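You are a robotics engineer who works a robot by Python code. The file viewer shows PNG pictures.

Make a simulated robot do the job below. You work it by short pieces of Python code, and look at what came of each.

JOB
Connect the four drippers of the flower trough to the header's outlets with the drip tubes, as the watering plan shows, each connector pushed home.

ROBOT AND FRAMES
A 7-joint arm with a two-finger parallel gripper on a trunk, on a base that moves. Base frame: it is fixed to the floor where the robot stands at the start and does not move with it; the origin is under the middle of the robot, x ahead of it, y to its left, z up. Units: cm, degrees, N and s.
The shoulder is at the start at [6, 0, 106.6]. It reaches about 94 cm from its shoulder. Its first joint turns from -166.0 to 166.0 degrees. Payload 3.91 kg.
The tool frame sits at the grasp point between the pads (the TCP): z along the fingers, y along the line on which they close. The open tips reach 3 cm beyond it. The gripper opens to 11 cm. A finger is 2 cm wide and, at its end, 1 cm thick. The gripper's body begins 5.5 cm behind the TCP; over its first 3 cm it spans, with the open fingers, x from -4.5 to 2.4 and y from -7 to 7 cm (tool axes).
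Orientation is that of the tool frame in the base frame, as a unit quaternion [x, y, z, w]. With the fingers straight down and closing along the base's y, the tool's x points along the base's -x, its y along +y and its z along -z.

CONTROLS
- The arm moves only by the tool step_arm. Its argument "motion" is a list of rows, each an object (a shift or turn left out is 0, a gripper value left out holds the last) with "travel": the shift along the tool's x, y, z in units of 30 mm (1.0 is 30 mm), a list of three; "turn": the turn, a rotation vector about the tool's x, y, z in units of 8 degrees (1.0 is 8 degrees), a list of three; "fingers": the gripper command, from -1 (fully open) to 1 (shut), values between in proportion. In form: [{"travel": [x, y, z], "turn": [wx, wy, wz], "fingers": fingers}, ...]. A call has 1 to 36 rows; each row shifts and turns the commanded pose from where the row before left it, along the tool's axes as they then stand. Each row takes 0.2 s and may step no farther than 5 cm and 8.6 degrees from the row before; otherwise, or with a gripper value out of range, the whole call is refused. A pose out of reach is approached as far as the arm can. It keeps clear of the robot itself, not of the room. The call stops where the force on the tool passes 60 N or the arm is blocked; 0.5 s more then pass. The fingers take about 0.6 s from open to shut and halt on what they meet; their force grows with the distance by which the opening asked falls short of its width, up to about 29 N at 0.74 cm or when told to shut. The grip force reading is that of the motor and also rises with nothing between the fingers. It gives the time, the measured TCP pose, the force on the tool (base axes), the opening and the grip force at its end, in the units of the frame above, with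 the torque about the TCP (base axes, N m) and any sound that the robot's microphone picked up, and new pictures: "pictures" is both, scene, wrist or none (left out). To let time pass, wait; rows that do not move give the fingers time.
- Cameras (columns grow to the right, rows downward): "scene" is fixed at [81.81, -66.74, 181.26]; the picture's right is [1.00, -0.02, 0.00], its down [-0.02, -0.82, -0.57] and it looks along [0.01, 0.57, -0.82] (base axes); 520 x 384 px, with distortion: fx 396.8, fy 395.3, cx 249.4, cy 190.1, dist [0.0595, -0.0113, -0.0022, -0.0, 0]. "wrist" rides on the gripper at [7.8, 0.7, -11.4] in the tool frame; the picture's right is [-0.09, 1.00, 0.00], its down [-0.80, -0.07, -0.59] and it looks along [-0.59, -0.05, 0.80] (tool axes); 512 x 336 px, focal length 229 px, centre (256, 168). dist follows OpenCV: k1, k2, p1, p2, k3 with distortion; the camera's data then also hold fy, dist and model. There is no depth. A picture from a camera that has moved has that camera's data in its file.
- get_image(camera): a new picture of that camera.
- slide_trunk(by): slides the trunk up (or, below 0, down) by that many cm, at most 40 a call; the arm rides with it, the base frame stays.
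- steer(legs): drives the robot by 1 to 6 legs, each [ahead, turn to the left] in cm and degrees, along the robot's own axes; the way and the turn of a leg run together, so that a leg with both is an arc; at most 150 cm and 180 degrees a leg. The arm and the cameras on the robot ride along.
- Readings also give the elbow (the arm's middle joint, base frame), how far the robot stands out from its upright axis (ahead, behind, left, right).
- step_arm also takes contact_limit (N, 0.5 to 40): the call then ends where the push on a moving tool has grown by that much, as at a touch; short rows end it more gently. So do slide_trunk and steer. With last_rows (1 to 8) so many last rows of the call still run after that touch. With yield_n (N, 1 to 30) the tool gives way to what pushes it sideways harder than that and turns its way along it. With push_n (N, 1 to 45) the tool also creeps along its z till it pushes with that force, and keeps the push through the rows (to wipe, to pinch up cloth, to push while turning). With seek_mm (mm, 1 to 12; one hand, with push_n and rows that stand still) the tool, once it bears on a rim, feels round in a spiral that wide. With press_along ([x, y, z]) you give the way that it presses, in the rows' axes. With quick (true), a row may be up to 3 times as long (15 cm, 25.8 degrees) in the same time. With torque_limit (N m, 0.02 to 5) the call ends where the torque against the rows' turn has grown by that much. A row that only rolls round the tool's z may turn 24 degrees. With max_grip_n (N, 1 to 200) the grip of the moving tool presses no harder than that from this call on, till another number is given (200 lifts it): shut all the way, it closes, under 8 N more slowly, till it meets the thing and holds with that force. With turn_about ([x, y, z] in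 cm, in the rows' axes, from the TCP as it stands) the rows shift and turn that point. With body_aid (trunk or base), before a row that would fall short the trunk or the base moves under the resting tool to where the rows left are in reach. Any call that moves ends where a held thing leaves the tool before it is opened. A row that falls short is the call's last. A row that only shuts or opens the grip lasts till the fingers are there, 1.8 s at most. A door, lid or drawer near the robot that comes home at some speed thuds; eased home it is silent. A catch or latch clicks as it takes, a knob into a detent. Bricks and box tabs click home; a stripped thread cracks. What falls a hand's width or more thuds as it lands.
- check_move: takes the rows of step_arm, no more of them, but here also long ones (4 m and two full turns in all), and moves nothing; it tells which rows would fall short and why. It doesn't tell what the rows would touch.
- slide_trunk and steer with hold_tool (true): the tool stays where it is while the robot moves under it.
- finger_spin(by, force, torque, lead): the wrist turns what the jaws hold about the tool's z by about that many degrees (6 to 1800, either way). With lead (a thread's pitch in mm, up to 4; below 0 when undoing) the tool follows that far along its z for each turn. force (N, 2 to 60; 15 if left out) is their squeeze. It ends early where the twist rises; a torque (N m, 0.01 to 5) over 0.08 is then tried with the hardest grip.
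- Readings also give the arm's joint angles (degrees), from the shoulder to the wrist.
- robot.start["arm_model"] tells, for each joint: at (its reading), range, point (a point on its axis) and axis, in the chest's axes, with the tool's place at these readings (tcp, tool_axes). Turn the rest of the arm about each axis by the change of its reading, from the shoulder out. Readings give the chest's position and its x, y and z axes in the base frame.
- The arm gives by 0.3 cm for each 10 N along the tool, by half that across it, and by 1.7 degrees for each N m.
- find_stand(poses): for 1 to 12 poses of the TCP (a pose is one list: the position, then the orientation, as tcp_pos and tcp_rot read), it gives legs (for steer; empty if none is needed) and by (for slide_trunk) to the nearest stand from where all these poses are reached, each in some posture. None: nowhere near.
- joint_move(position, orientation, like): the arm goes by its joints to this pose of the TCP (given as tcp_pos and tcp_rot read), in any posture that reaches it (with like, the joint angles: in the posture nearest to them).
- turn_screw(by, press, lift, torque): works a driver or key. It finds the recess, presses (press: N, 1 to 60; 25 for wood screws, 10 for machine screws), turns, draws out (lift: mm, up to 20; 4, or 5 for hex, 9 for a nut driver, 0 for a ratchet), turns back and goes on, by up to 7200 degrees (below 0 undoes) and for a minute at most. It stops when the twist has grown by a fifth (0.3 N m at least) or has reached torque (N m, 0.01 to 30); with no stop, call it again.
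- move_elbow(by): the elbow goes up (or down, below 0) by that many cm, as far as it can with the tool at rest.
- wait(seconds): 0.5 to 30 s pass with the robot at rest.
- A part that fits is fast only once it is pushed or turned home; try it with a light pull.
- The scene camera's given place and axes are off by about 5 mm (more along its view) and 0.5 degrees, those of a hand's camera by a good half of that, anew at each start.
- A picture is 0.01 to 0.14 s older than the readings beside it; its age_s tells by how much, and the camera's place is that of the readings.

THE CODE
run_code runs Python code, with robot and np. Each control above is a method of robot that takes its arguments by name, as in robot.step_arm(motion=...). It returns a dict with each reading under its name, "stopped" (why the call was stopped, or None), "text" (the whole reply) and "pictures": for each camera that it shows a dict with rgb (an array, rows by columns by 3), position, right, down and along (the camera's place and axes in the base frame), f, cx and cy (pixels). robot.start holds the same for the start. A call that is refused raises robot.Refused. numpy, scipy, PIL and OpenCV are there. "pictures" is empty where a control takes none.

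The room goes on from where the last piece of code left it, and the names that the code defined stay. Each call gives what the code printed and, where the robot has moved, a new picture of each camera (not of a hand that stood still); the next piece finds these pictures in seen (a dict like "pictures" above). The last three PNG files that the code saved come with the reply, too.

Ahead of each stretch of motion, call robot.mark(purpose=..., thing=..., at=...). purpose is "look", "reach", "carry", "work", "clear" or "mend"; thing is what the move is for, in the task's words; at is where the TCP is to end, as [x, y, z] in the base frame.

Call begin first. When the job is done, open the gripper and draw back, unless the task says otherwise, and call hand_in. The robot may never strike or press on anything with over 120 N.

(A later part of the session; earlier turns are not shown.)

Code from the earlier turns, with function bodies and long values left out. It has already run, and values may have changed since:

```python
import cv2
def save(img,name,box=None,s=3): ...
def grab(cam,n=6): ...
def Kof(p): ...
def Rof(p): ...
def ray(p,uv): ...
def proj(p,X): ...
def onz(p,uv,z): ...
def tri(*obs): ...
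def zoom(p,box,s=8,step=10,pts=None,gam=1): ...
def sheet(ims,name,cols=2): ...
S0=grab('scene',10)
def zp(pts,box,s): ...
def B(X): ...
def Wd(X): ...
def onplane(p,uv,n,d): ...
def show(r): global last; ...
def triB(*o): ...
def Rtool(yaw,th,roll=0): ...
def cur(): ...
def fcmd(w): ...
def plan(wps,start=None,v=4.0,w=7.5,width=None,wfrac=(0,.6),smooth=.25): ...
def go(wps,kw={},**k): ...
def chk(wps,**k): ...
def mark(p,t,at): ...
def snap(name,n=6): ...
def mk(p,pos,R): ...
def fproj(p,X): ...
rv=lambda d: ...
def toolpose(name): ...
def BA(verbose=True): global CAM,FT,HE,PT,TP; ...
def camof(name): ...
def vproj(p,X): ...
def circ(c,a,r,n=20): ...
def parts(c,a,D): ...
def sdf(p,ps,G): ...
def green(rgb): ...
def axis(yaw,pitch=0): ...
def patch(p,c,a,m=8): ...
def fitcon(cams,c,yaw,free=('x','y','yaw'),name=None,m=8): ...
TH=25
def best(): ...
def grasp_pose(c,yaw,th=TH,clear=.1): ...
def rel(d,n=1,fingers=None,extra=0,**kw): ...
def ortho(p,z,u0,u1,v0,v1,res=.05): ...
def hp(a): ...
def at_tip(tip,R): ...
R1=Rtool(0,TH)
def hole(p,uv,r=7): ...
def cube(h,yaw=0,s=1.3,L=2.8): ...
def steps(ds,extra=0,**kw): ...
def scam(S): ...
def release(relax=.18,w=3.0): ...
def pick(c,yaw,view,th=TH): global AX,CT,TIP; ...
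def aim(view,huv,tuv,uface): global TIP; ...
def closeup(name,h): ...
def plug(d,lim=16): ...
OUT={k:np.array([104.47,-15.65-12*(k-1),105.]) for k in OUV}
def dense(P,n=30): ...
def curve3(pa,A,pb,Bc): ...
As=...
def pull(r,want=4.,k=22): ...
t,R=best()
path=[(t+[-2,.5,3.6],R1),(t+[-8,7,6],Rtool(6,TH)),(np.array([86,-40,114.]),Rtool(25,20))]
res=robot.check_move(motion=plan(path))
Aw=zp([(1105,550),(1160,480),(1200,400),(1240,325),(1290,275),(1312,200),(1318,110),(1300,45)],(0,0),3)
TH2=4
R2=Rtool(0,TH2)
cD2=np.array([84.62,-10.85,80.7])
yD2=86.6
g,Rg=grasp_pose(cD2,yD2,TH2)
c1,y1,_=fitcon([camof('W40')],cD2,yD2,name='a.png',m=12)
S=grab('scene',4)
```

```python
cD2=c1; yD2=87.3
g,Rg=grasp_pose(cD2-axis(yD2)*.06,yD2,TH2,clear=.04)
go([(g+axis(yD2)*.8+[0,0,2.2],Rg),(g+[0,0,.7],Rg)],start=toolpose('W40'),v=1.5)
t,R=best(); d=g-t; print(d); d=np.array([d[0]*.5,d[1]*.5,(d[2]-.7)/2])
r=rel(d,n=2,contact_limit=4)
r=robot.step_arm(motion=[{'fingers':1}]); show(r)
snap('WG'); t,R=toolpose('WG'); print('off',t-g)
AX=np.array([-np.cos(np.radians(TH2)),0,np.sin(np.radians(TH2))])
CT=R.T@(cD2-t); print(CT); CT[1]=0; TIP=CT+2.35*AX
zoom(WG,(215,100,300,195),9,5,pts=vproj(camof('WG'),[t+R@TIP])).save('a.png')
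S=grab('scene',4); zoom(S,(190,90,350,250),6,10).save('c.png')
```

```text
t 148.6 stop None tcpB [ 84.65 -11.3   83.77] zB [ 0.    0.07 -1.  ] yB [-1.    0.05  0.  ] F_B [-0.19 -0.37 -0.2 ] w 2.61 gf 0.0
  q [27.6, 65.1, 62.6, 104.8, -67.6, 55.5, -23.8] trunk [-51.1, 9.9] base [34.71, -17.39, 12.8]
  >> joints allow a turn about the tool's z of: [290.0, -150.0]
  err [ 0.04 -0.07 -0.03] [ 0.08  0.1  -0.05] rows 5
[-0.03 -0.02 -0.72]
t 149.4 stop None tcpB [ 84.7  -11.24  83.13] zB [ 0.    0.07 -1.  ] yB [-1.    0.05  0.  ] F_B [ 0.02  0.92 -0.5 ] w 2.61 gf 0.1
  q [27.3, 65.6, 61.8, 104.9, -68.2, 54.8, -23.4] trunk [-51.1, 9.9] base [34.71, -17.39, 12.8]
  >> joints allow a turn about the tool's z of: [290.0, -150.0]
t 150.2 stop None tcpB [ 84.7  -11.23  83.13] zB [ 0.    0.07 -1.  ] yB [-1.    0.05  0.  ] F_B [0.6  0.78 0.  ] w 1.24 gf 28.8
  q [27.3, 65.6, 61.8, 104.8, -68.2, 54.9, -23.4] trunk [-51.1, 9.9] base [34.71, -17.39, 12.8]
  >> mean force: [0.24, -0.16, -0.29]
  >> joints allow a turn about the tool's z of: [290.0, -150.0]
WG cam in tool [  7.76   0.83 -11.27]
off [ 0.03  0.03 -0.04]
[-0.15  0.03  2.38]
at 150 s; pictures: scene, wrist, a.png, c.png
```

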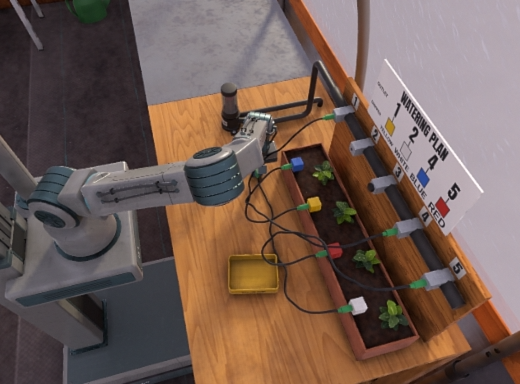

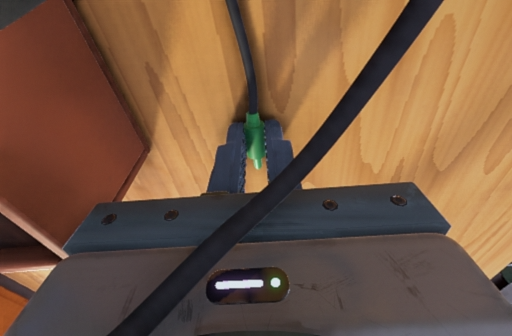

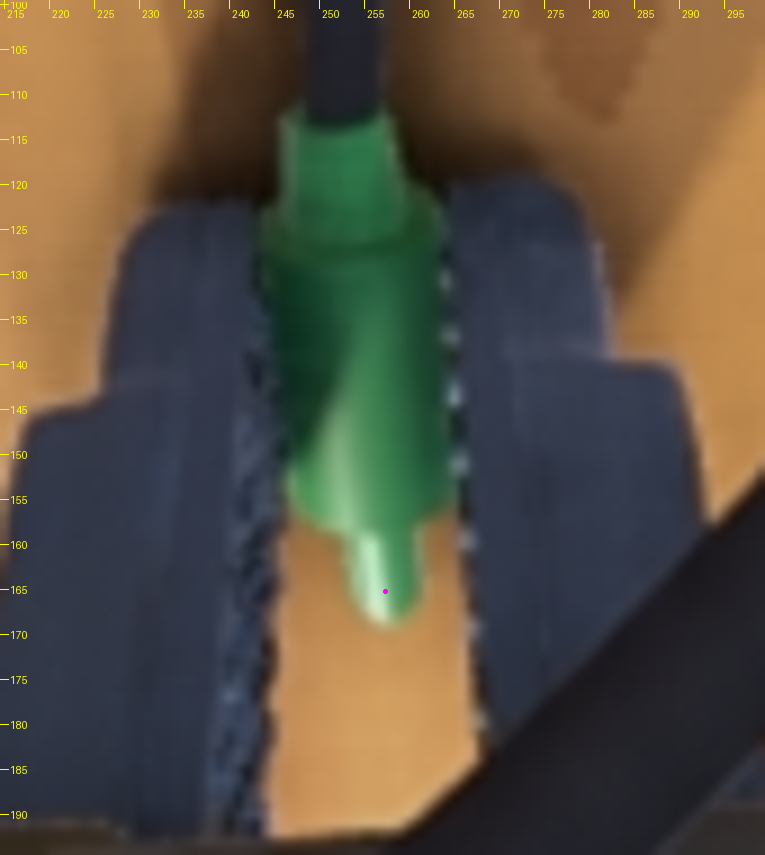

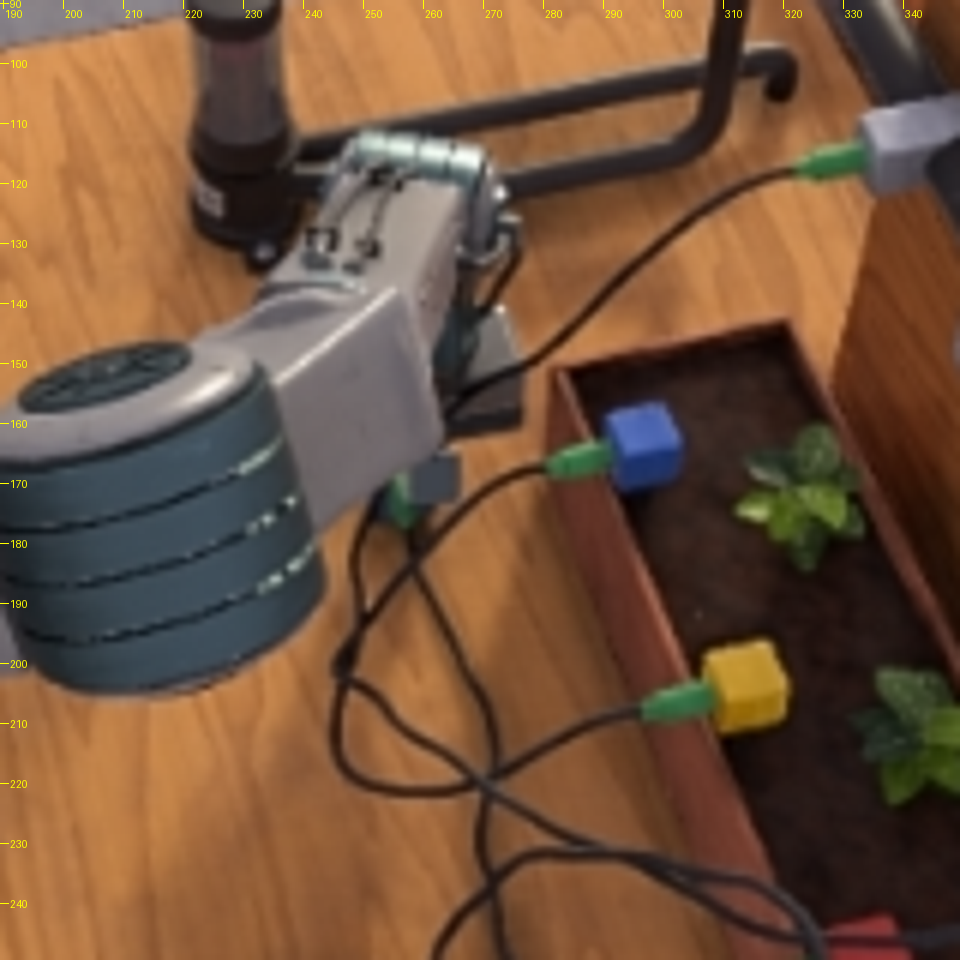

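```python
TIP=CT+2.38*AX
pre=at_tip(OUT[2]+[-2.5,0,0],R2); t,R=toolpose('WG')
path1=[(t+[-2,0,1.8],R),(np.array([77,-11.5,85.5]),R),(np.array([70,-14.5,87.]),Rtool(90,TH2)),(np.array([66,-22,94.]),Rtool(85,TH2)),(np.array([68,-30,103.]),Rtool(62,TH2))]
path2=[(np.array([78,-31,109.]),Rtool(35,TH2)),(np.array([90,-28.5,108.]),Rtool(10,TH2))]
res=robot.check_move(motion=plan(path1+path2+[pre],start=(t,R),v=4)); print(res['text'])
if 'every row is in reach' in res['text']:
    mark('carry',"white dripper's tube to outlet 2",pre[0])
    go(path1,start=(t,R),v=2.8)
    snap('W41')
    S=grab('scene',4); zoom(S,(170,120,460,360),5,10).save('c.png')
```

```text
every row is in reach
t 153.9 stop None tcpB [ 67.93 -30.23 103.25] zB [ 0.04  0.07 -1.  ] yB [-0.88  0.47 -0.  ] F_B [-0.17  0.14 -0.1 ] w 1.24 gf 29.0
  q [88.8, 41.7, 101.4, 132.5, -43.7, 62.1, -24.6] trunk [-51.1, 9.9] base [34.71, -17.39, 12.8]
  >> joints allow a turn about the tool's z of: [320.0, -180.0]
  err [-0.07 -0.23  0.25] [ 0.28 -0.18 -0.02] rows 16
W41 cam in tool [  7.8    0.7  -11.32]
at 154 s; pictures: scene, wrist, c.png
```

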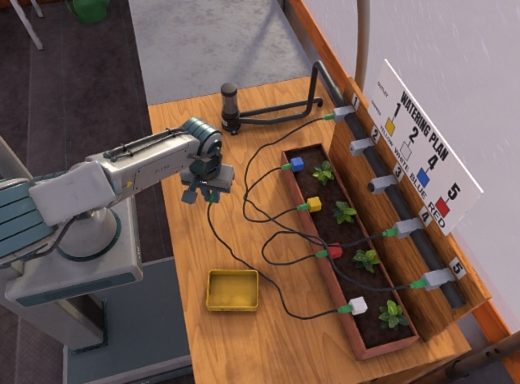

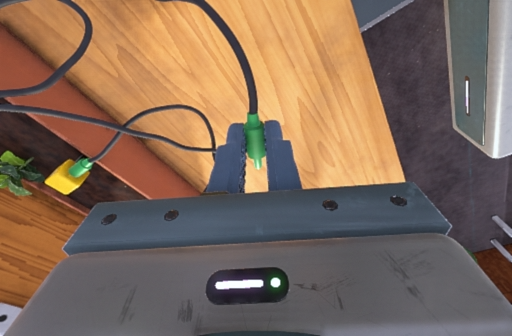

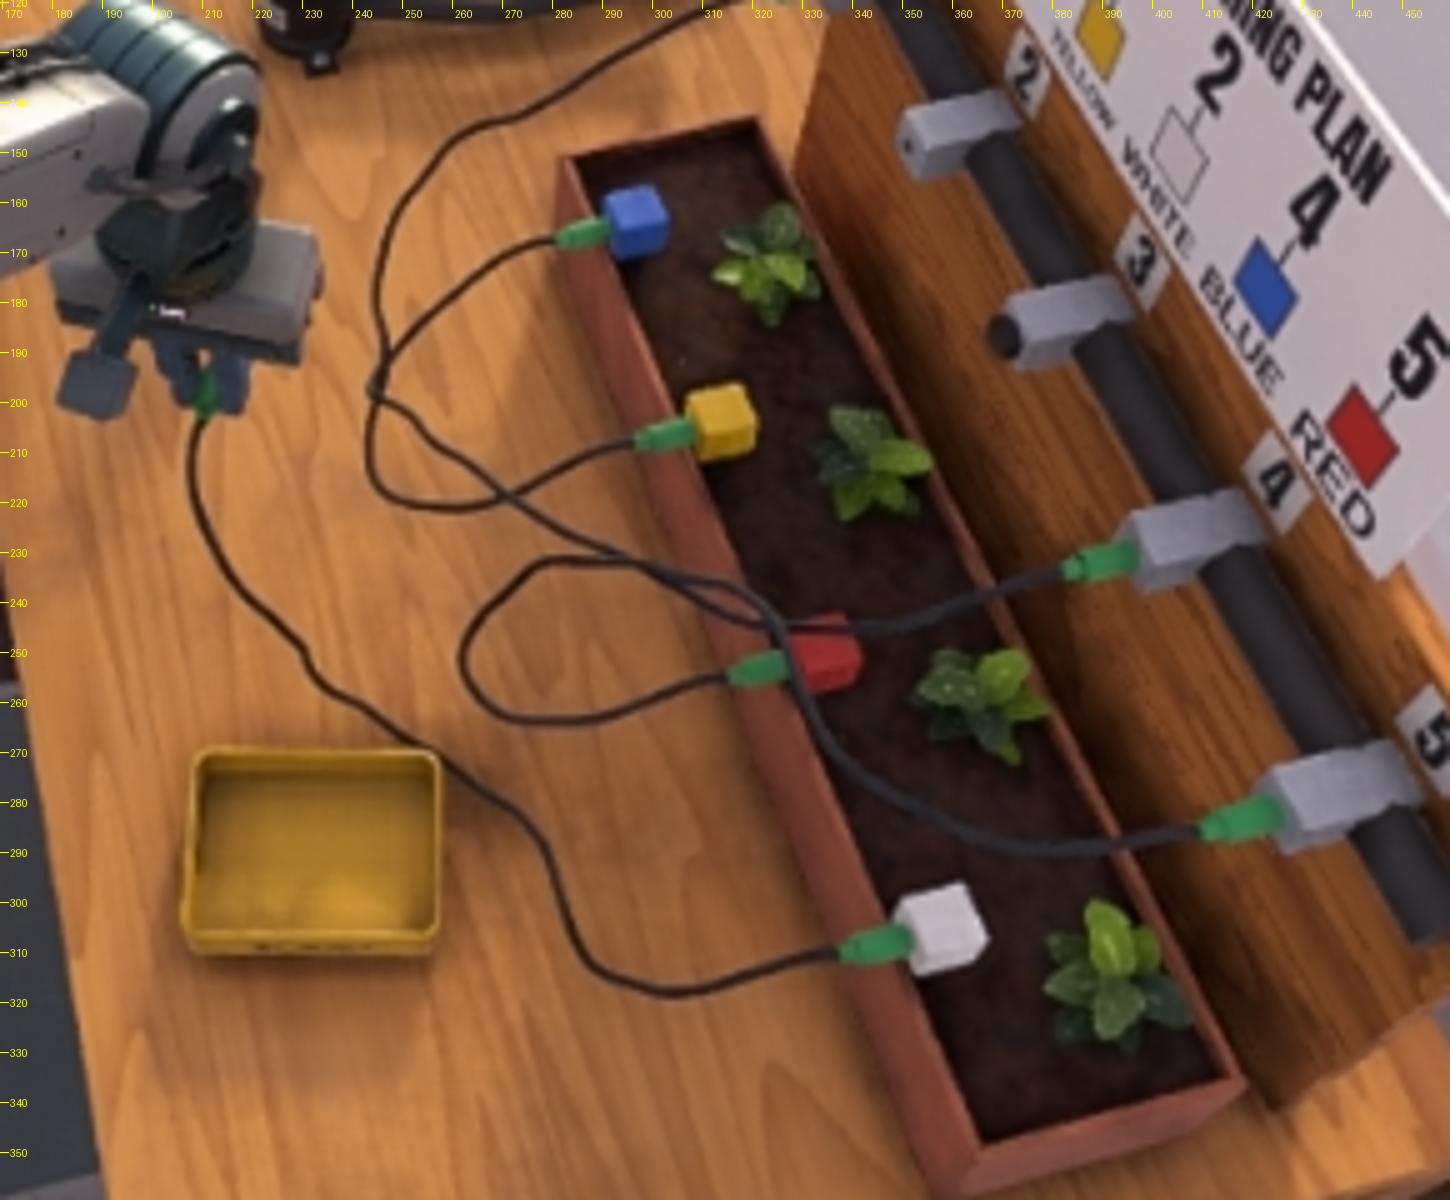

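```python
path2=[(np.array([73,-31,112.]),Rtool(52,TH2)),(np.array([79,-30,121.]),Rtool(42,TH2)),(np.array([90,-27,119.]),Rtool(25,TH2)),(np.array([96.5,-27.5,111.5]),Rtool(4,TH2))]
res=robot.check_move(motion=plan(path2+[pre],v=4)); print(res['text'])
if 'every row is in reach' in res['text']:
    go(path2,start=toolpose('W41'),v=3)
    snap('W42')
    S=grab('scene',4); zoom(S,(170,120,460,360),5,10).save('c.png')
```

```text
every row is in reach
t 157.5 stop None tcpB [ 96.59 -27.35 111.36] zB [ 0.07  0.   -1.  ] yB [-0.07  1.   -0.  ] F_B [-0.61  0.04  0.4 ] w 1.24 gf 29.2
  q [32.3, 47.0, 61.9, 68.0, -41.6, 82.8, 18.3] trunk [-51.1, 9.9] base [34.71, -17.39, 12.8]
  >> joints allow a turn about the tool's z of: [170.0, -200.0]
  err [ 0.09  0.15 -0.14] [-0.25  0.08 -0.18] rows 16
W42 cam in tool [  7.86   0.73 -11.48]
at 157 s; pictures: scene, wrist, c.png
```

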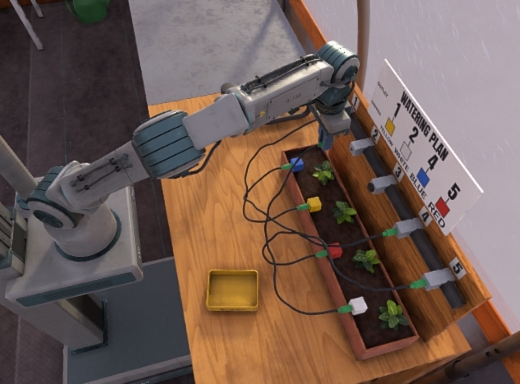

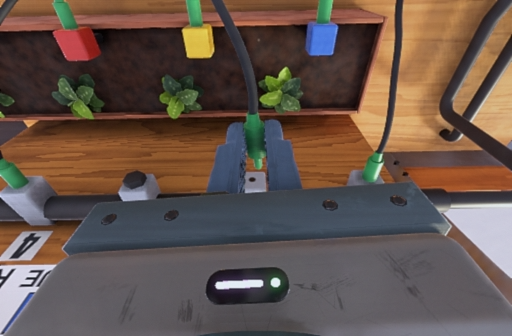

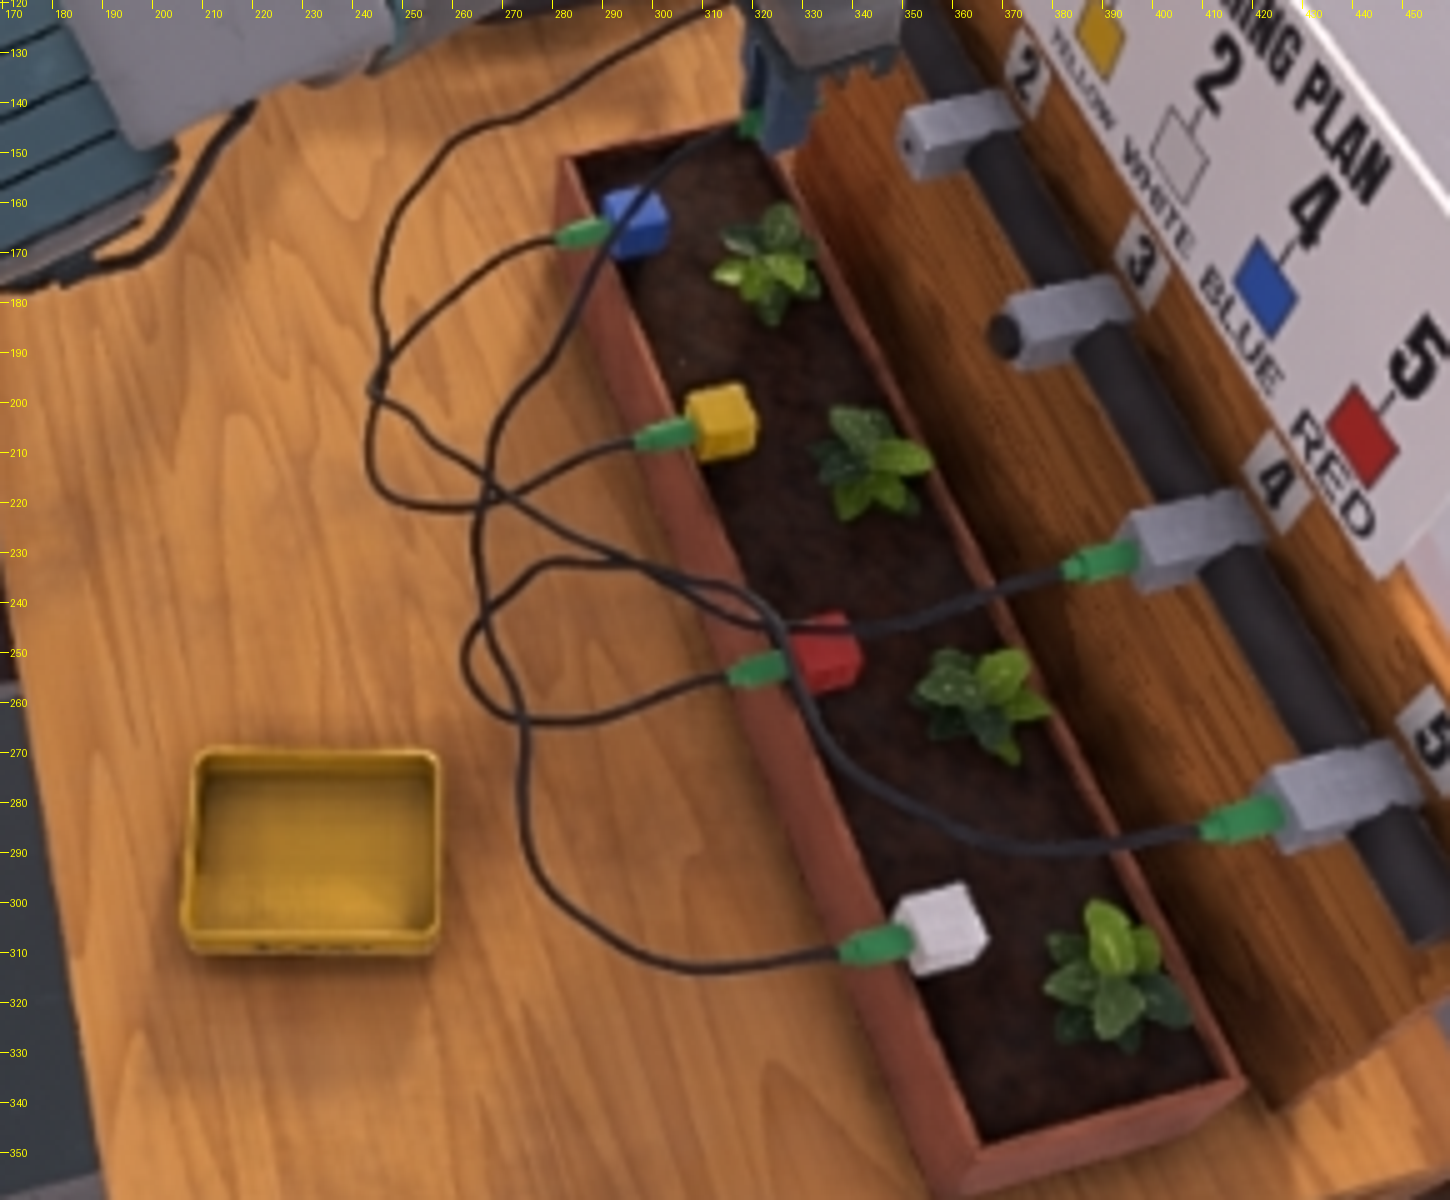

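```python
OUT[2]=np.array([104.45,-27.73,104.96])
print(vproj(camof('W42'),OUT[2]),hole(W42,(252,179),5))
p2=at_tip(OUT[2]-[1.2,0,0],R2)
mark('work',"white dripper's tube into outlet 2",at_tip(OUT[2]+[1.2,0,0],R2)[0])
go([(p2[0]+[-1.5,0,.5],R2),p2],start=toolpose('W42'),v=1.8)
snap('W43'); t,R=toolpose('W43'); print('tip',t+R@TIP)
zoom(W43,(232,135,284,197),14,5,pts=vproj(camof('W43'),[t+R@TIP,t+R@(TIP+(104.45-(t+R@TIP)[0])*AX)])).save('a.png')
print('hole predicted',vproj(camof('W43'),OUT[2]))
S=grab('scene',4); zoom(S,(300,40,420,180),7,10,pts=vproj(CAM['S'],[t+R@TIP])).save('c.png')
```

```text
hole [251.72 179.13] size [6.5  4.38]
[[252.1  179.38]] (np.float64(251.71709363957598), np.float64(179.12654593639576))
t 159.1 stop None tcpB [100.36 -27.58 107.03] zB [ 0.07 -0.   -1.  ] yB [-0.  1. -0.] F_B [ 0.32 -0.8  -0.2 ] w 1.24 gf 28.8
  q [27.0, 53.0, 57.2, 60.8, -44.0, 81.3, 19.9] trunk [-51.1, 9.9] base [34.71, -17.39, 12.8]
  >> joints allow a turn about the tool's z of: [170.0, -200.0]
  err [-0.19  0.15 -0.3 ] [-0.25 -0.01  0.12] rows 5
W43 cam in tool [  7.77   0.55 -11.46]
tip [103.08 -27.68 104.71]
hole predicted [[258.19 181.04]]
at 159 s; pictures: scene, wrist, a.png, c.png
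```

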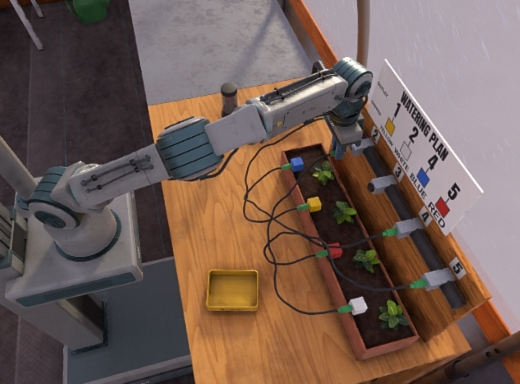

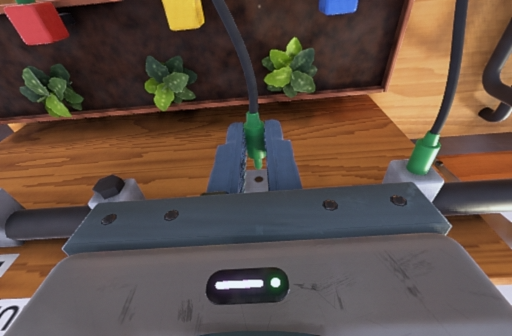

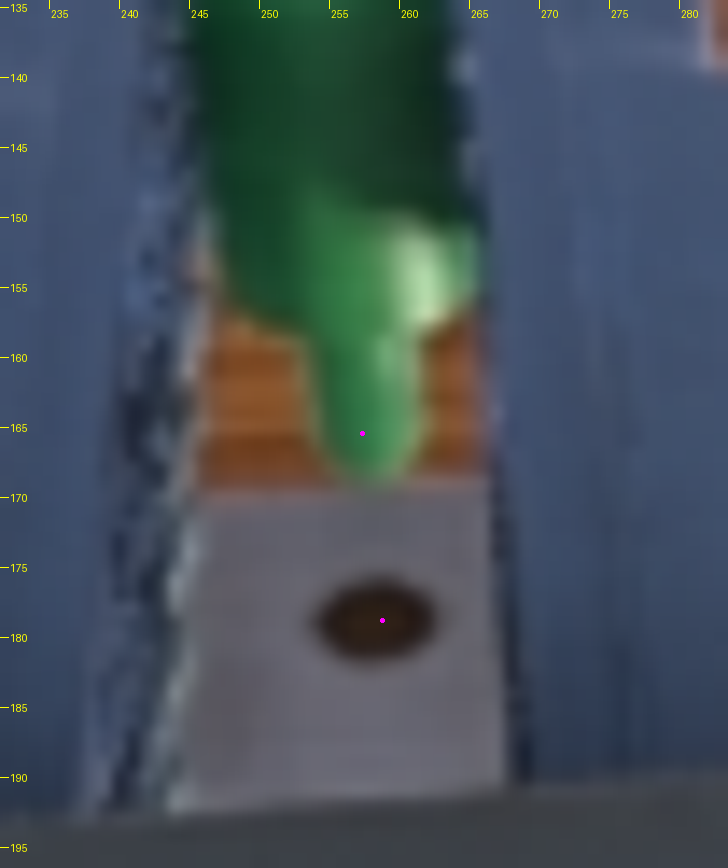

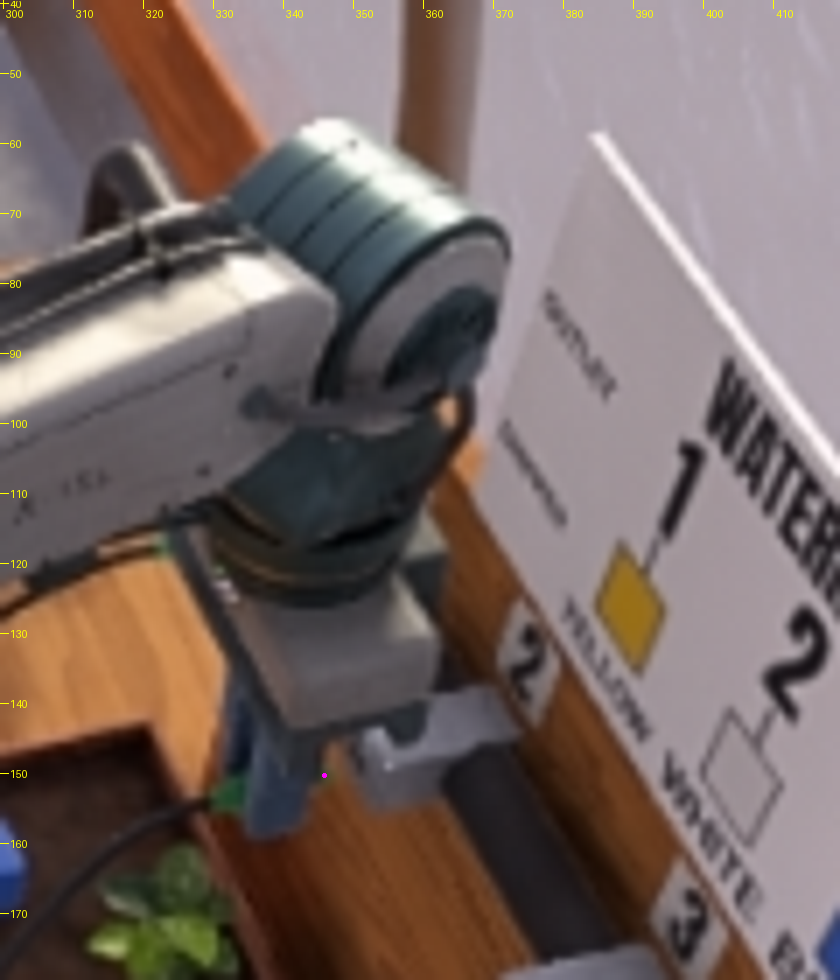

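```python
r=plug(np.array([1.3,-.06,.1]))
if 'snap' in r['text'] and not r['stopped'] and B(r['wrist_force'])[0]<-6: r=pull(r,k=20)
snap('W44'); zoom(W44,(225,105,290,195),8,5).save('a.png')
S=grab('scene',4); zoom(S,(170,120,460,360),5,10).save('c.png')
```

```text
t 161.1 stop stopped in row 6: the force on the tool changed by as much as was asked; the commanded pose now lies on the row's line, as far along as the tool got tcpB [102.76 -27.69 107.32] zB [ 0.06 -0.   -1.  ] yB [-0.  1. -0.] F_B [-4.27 -0.21 -0.2 ] w 1.24 gf 29.2
  q [21.8, 56.9, 55.1, 49.6, -44.4, 86.1, 16.1] trunk [-51.0, 10.0] base [34.72, -17.39, 12.8]
  >> joints allow a turn about the tool's z of: [170.0, -190.0]
  >> heard: snap
  >> stopped in row 6: the force on the tool changed by as much as was asked; the commanded pose now lies on the row's line, as far along as the tool got
  tip [105.46 -27.71 104.95]
W44 cam in tool [  7.75   0.65 -11.44]
at 161 s; pictures: scene, wrist, a.png, c.png
```

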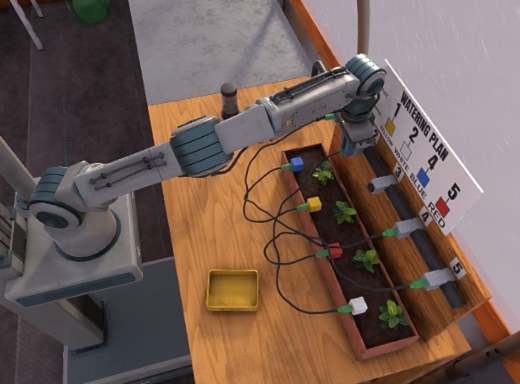

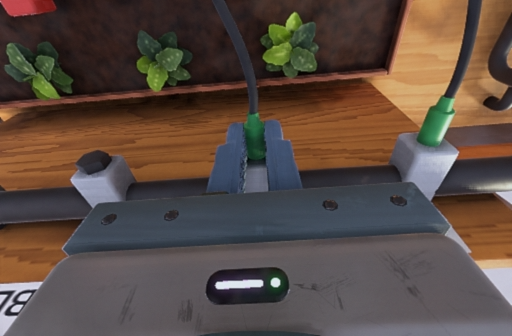

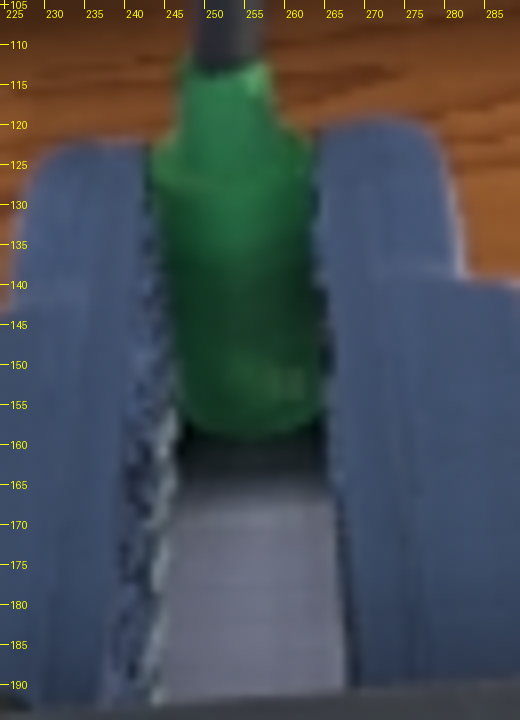

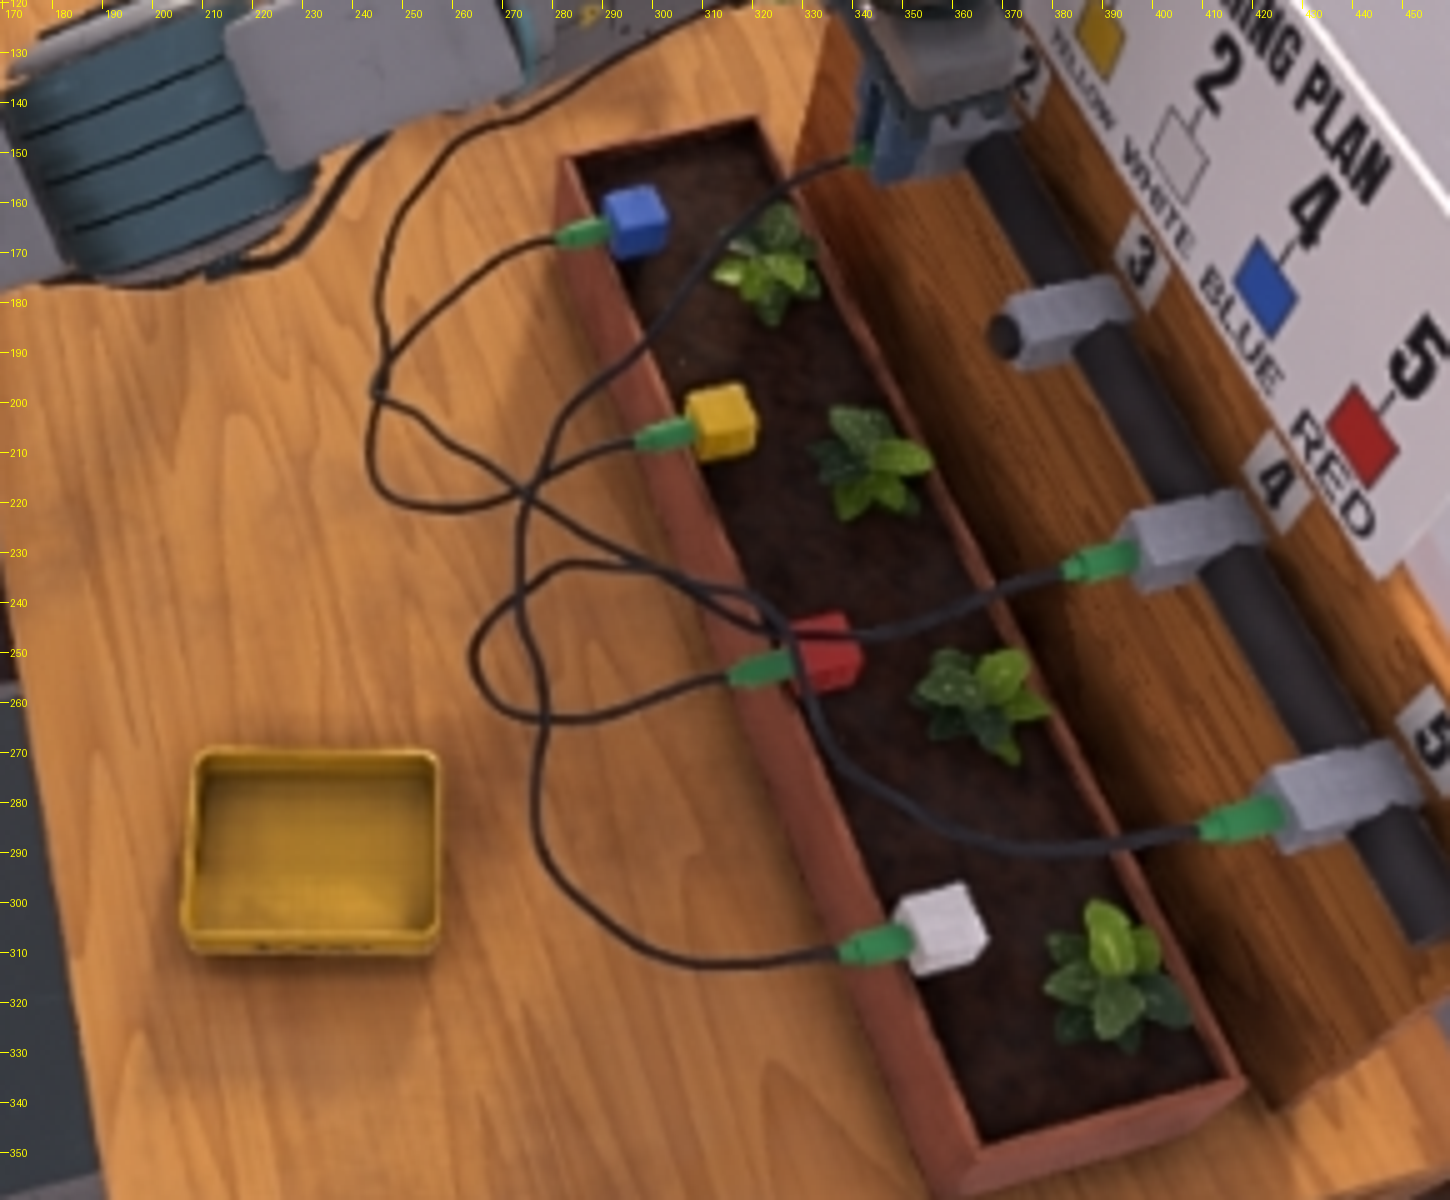

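```python
r=pull(last,k=20)
snap('W45'); 
S=grab('scene',6)
def tray(S):
    g=S['rgb'][235:330,190:300]; m=((g[...,2]/(g[...,1]+1)<.36)&(g[...,1]/(g[...,0]+1)>.68)&(g[...,0]>60)).astype(np.uint8)
    m=cv2.morphologyEx(m,cv2.MORPH_CLOSE,np.ones((5,5),np.uint8)); n,l,st,ce=cv2.connectedComponentsWithStats(m); k=1+st[1:,4].argmax()
    yy,xx=np.nonzero(l==k); hull=cv2.convexHull(np.c_[xx+190,yy+235].astype(np.float32))[:,0]
    P=np.array([onz(CAM['S'],tuple(u),82.5)[:2] for u in hull],np.float32); return cv2.minAreaRect(P)
T0=tray(S0); T1=tray(S); print(T0,T1,cv2.boxPoints(T0),cv2.boxPoints(T1),np.array(T0[0])-T1[0],sep='\n')
sheet([zoom(W45,(225,105,290,195),6,5),zoom(S0,(195,240,295,320),6),zoom(S,(195,240,295,320),6)],'a.png',3)
print(PT['tray1'],PT['tray2'])
```

```text
t 162.0 stop None tcpB [102.72 -27.67 107.29] zB [ 0.07 -0.   -1.  ] yB [-0.  1. -0.] F_B [ 4.84 -1.68  0.  ] w 1.24 gf 28.9
  q [22.5, 56.1, 55.2, 51.5, -44.5, 84.7, 16.9] trunk [-51.0, 10.0] base [34.72, -17.39, 12.8]
  >> mean force: [5.2, -0.11, 0.17]
  >> joints allow a turn about the tool's z of: [170.0, -190.0]
  tip [105.5  -27.63 104.9 ]
W45 cam in tool [  7.64   0.8  -11.33]
((74.26608276367188, -45.82276916503906), (6.280364036560059, 12.257209777832031), 78.2056655883789)
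((67.68876647949219, -48.55731964111328), (6.230013847351074, 12.092866897583008), 74.75997161865234)
[[ 67.63 -47.64]
 [ 79.62 -50.15]
 [ 80.91 -44.  ]
 [ 68.91 -41.5 ]]
[[ 61.04 -49.97]
 [ 72.7  -53.15]
 [ 74.34 -47.14]
 [ 62.67 -43.96]]
[6.58 2.73]
[ 67.38 -47.03  82.82] [ 79.77 -49.76  82.6 ]
at 162 s; pictures: scene, wrist, a.png
```

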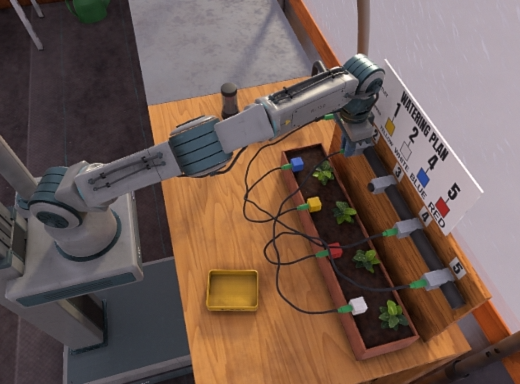

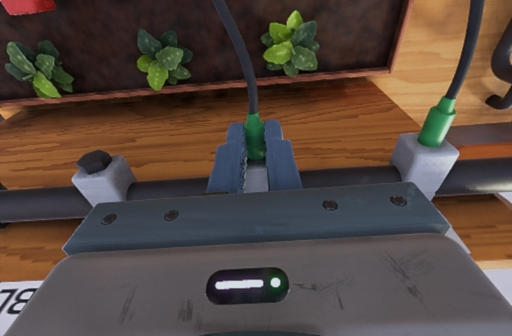

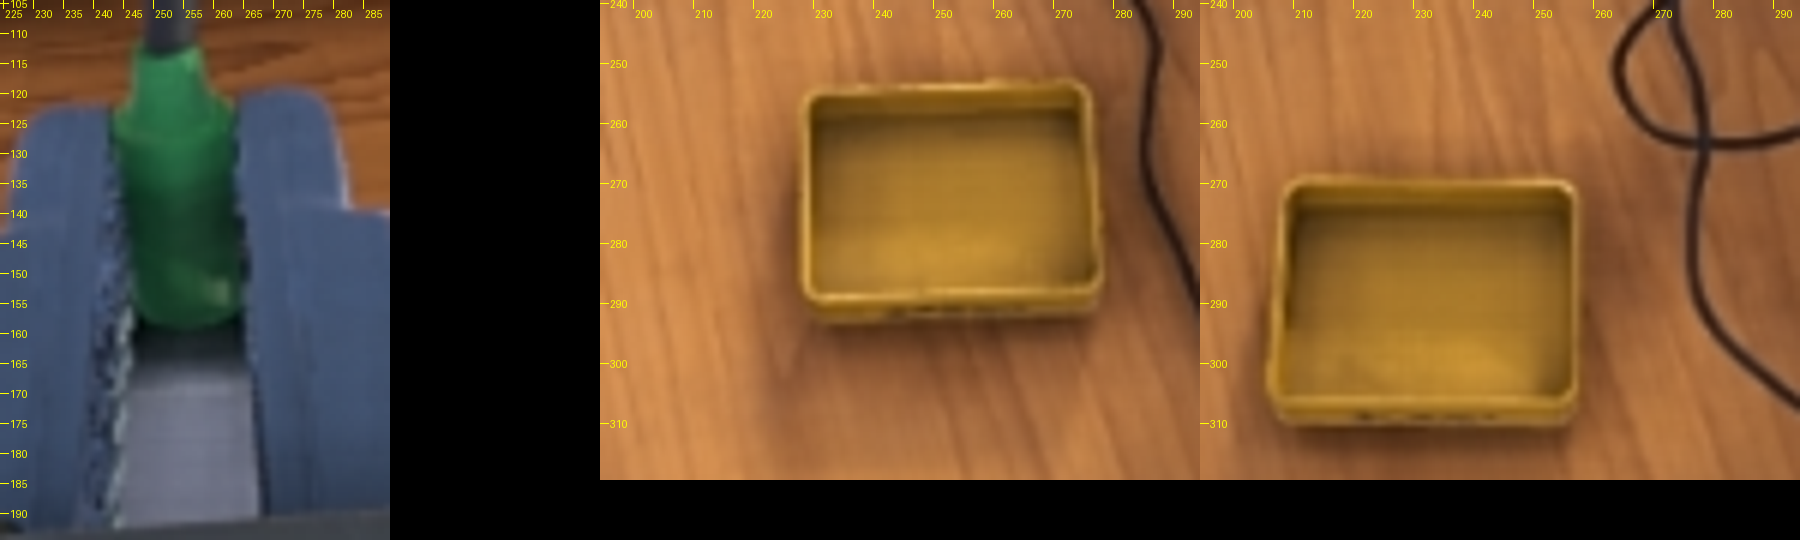

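```python
def rim(pts):
    P=np.array([onz(CAM['S'],u,82.7) for u in pts]); c=P.mean(0); e=(P[1]-P[0])+(P[2]-P[3]); return c,np.degrees(np.arctan2(e[1],e[0])),np.linalg.norm(e)/2,np.linalg.norm(P[0]-P[3]+P[1]-P[2])/2
T0=rim([(228.8,254.7),(275.6,252.6),(278.2,288.2),(228,289.5)]); T1=rim([(209,269.2),(257,269.7),(257.3,306.7),(206,305.9)]); print(T0,T1,sep='\n')
def wallpt(T): 
    p=T[0]-axis(T[1])*2.5-axis(T[1]+90)*(T0[3]+T1[3])/4; p[2]=84.1; return p
w1,w0=wallpt(T1),wallpt(T0); Rw1,Rw0=Rtool(T1[1],0),Rtool(T0[1],0); print(w1,w0)
t,R=best()
path0=[(t+[-1,0,3],R2),(t+[-6,-1,6.5],R2)]
path=[(np.array([84,-35,113.]),Rtool(-6,2)),(np.array([67,-47,104.]),Rw1),(w1+[0,0,5],Rw1)]
res=robot.check_move(motion=plan(path0+path+[(w1,Rw1),(w0,Rw0)])); print(res['text'])
if 'every row is in reach' in res['text']:
    mark('clear','drip tube connector in outlet 2',path0[-1][0])
    release(.22,2.6)
    go(path0,start=best()); snap('W46')
    mark('mend','yellow tray',w1)
    go(path,start=toolpose('W46')); snap('W47')
    zoom(W46,(0,0,512,230),3,20).save('b.png')
    e=axis(T1[1]); zoom(W47,(150,0,450,200),4,20,pts=vproj(camof('W47'),[np.r_[(w1+e*s)[:2],82.7] for s in range(-3,9)])).save('a.png')
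```

```text
(array([ 74.7 , -43.54,  82.7 ]), np.float64(-13.028971613155234), np.float64(12.762321070642662), np.float64(9.86387706134352))
(array([ 68.47, -46.54,  82.7 ]), np.float64(-16.02172711240433), np.float64(12.73412165435214), np.float64(9.798818822191278))
[ 64.71 -50.58  84.1 ] [ 71.16 -47.77  84.1 ]
every row is in reach
t 162.7 stop None tcpB [102.73 -27.66 107.29] zB [ 0.07 -0.01 -1.  ] yB [-0.    1.   -0.01] F_B [-0.66  0.26  0.5 ] w 2.58 gf 0.1
  q [22.1, 56.5, 55.0, 50.5, -44.4, 85.4, 16.5] trunk [-51.0, 10.0] base [34.7, -17.39, 12.8]
  >> joints allow a turn about the tool's z of: [170.0, -190.0]
t 164.0 stop None tcpB [ 96.77 -28.68 113.55] zB [ 0.08  0.   -1.  ] yB [0. 1. 0.] F_B [ 0.82  0.83 -0.7 ] w 2.58 gf 0.2
  q [31.8, 44.7, 58.6, 65.1, -38.3, 83.8, 18.4] trunk [-51.0, 10.0] base [34.71, -17.39, 12.8]
  >> joints allow a turn about the tool's z of: [170.0, -200.0]
  err [-0.02 -0.06 -0.21] [ 0.05 -0.51 -0.1 ] rows 4
W46 cam in tool [  7.9    0.73 -11.28]
t 167.5 stop None tcpB [ 64.68 -50.72  89.48] zB [-0.  0. -1.] yB [0.27 0.96 0.  ] F_B [-0.27  0.17 -0.6 ] w 2.58 gf 0.1
  q [83.0, 35.6, 50.9, 128.0, -47.1, 37.9, 17.3] trunk [-51.0, 10.0] base [34.71, -17.39, 12.8]
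  >> joints allow a turn about the tool's z of: [260.0, -210.0]
  err [-0.03 -0.15  0.38] [0.14 0.08 0.29] rows 15
W47 cam in tool [  7.85   0.76 -11.31]
at 167 s; pictures: scene, wrist, b.png, a.png
```

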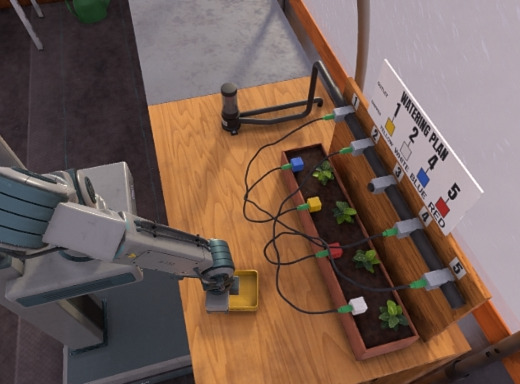

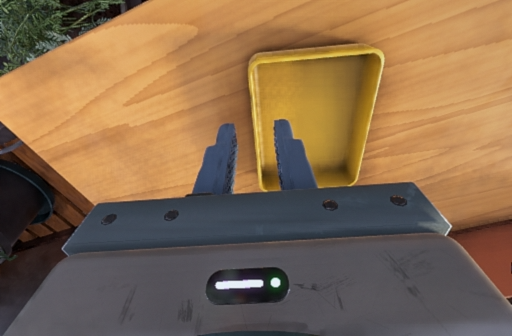

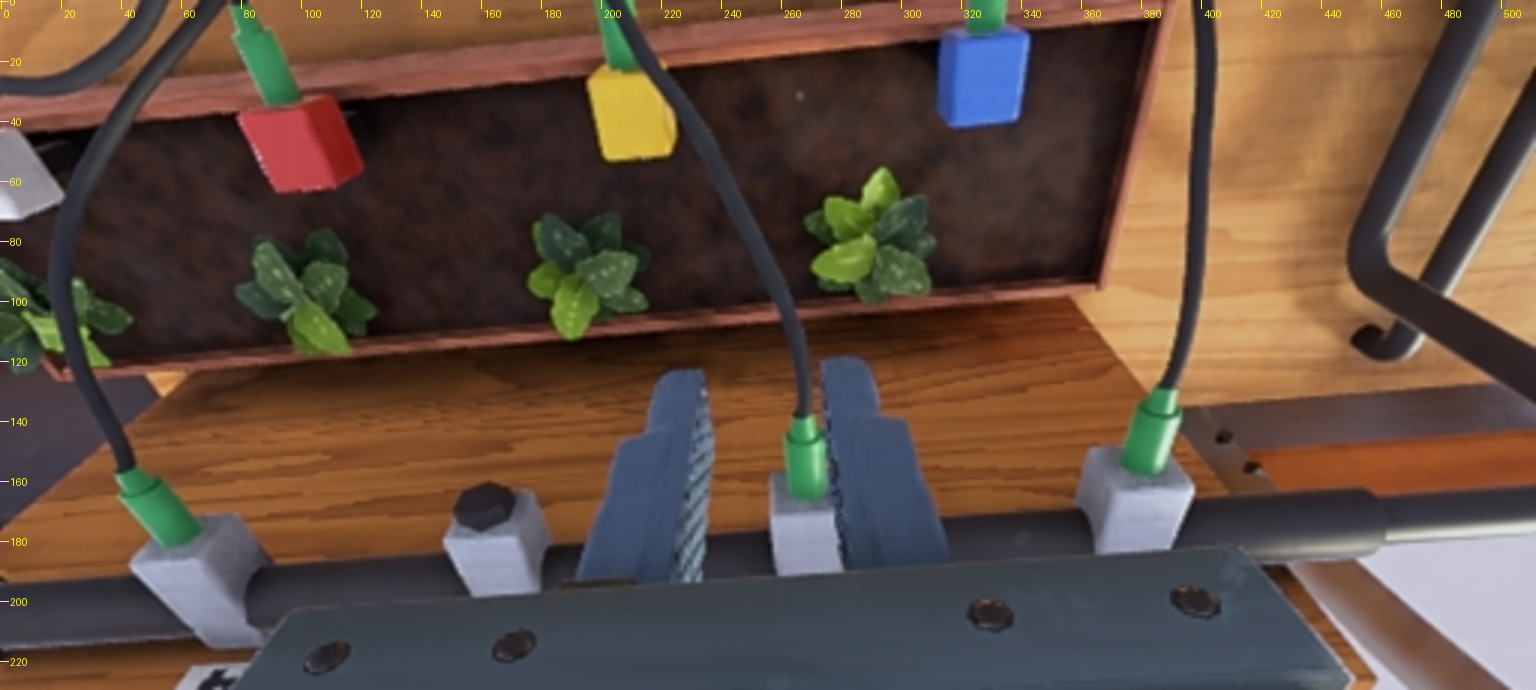

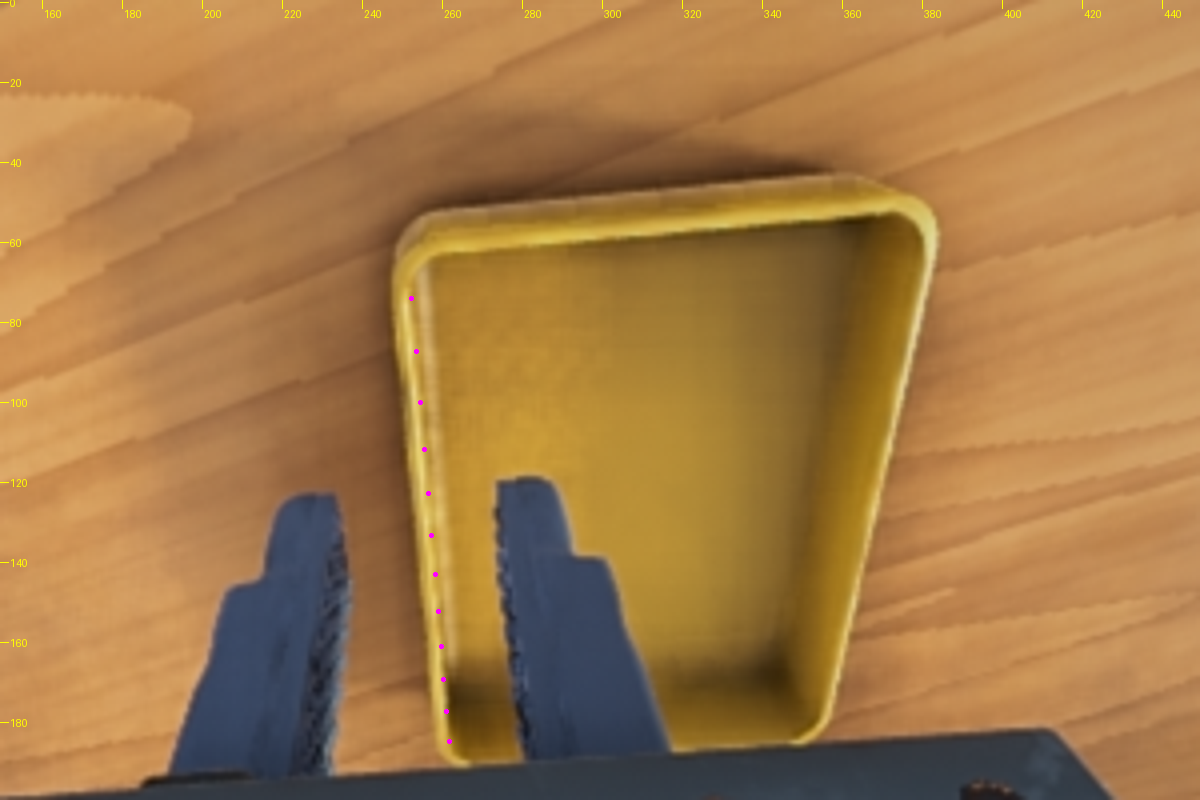

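```python
go([(w1,Rw1)],start=toolpose('W47'),v=2)
r=robot.step_arm(motion=[{'fingers':1}],max_grip_n=10); show(r)
if r['gripper_width']<.9:
    mark('mend','yellow tray',w0)
    go([(w0,Rw0)],start=(w1,Rw1),v=1.5)
S=grab('scene',4); zoom(S,(190,220,330,330),6,10).save('c.png')
```

```text
t 169.0 stop None tcpB [ 64.79 -50.52  83.91] zB [-0.  0. -1.] yB [0.28 0.96 0.  ] F_B [-0.86  0.72  0.2 ] w 2.58 gf 0.0
  q [75.5, 41.1, 41.6, 128.3, -56.4, 31.5, 25.8] trunk [-51.0, 10.0] base [34.71, -17.39, 12.8]
  >> joints allow a turn about the tool's z of: [260.0, -210.0]
  err [ 0.08  0.06 -0.19] [ 0.14  0.08 -0.16] rows 5
t 170.5 stop None tcpB [ 64.79 -50.54  83.87] zB [-0.  0. -1.] yB [0.28 0.96 0.  ] F_B [0.22 0.05 0.  ] w 0.25 gf 22.4
  q [75.4, 41.1, 41.5, 128.3, -56.5, 31.5, 25.9] trunk [-51.0, 10.0] base [34.71, -17.39, 12.8]
  >> mean force: [-0.16, -0.13, 0.13]
  >> joints allow a turn about the tool's z of: [260.0, -210.0]
t 172.3 stop None tcpB [ 71.18 -47.79  84.09] zB [-0.  0. -1.] yB [0.23 0.97 0.  ] F_B [-0.7   0.07 -0.1 ] w 0.28 gf 10.0
  q [66.8, 44.6, 43.2, 121.7, -54.9, 36.1, 28.9] trunk [-51.0, 10.0] base [34.71, -17.39, 12.8]
  >> joints allow a turn about the tool's z of: [250.0, -210.0]
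  err [ 0.03 -0.02 -0.01] [ 0.05  0.22 -0.41] rows 7
at 172 s; pictures: scene, wrist, c.png
```

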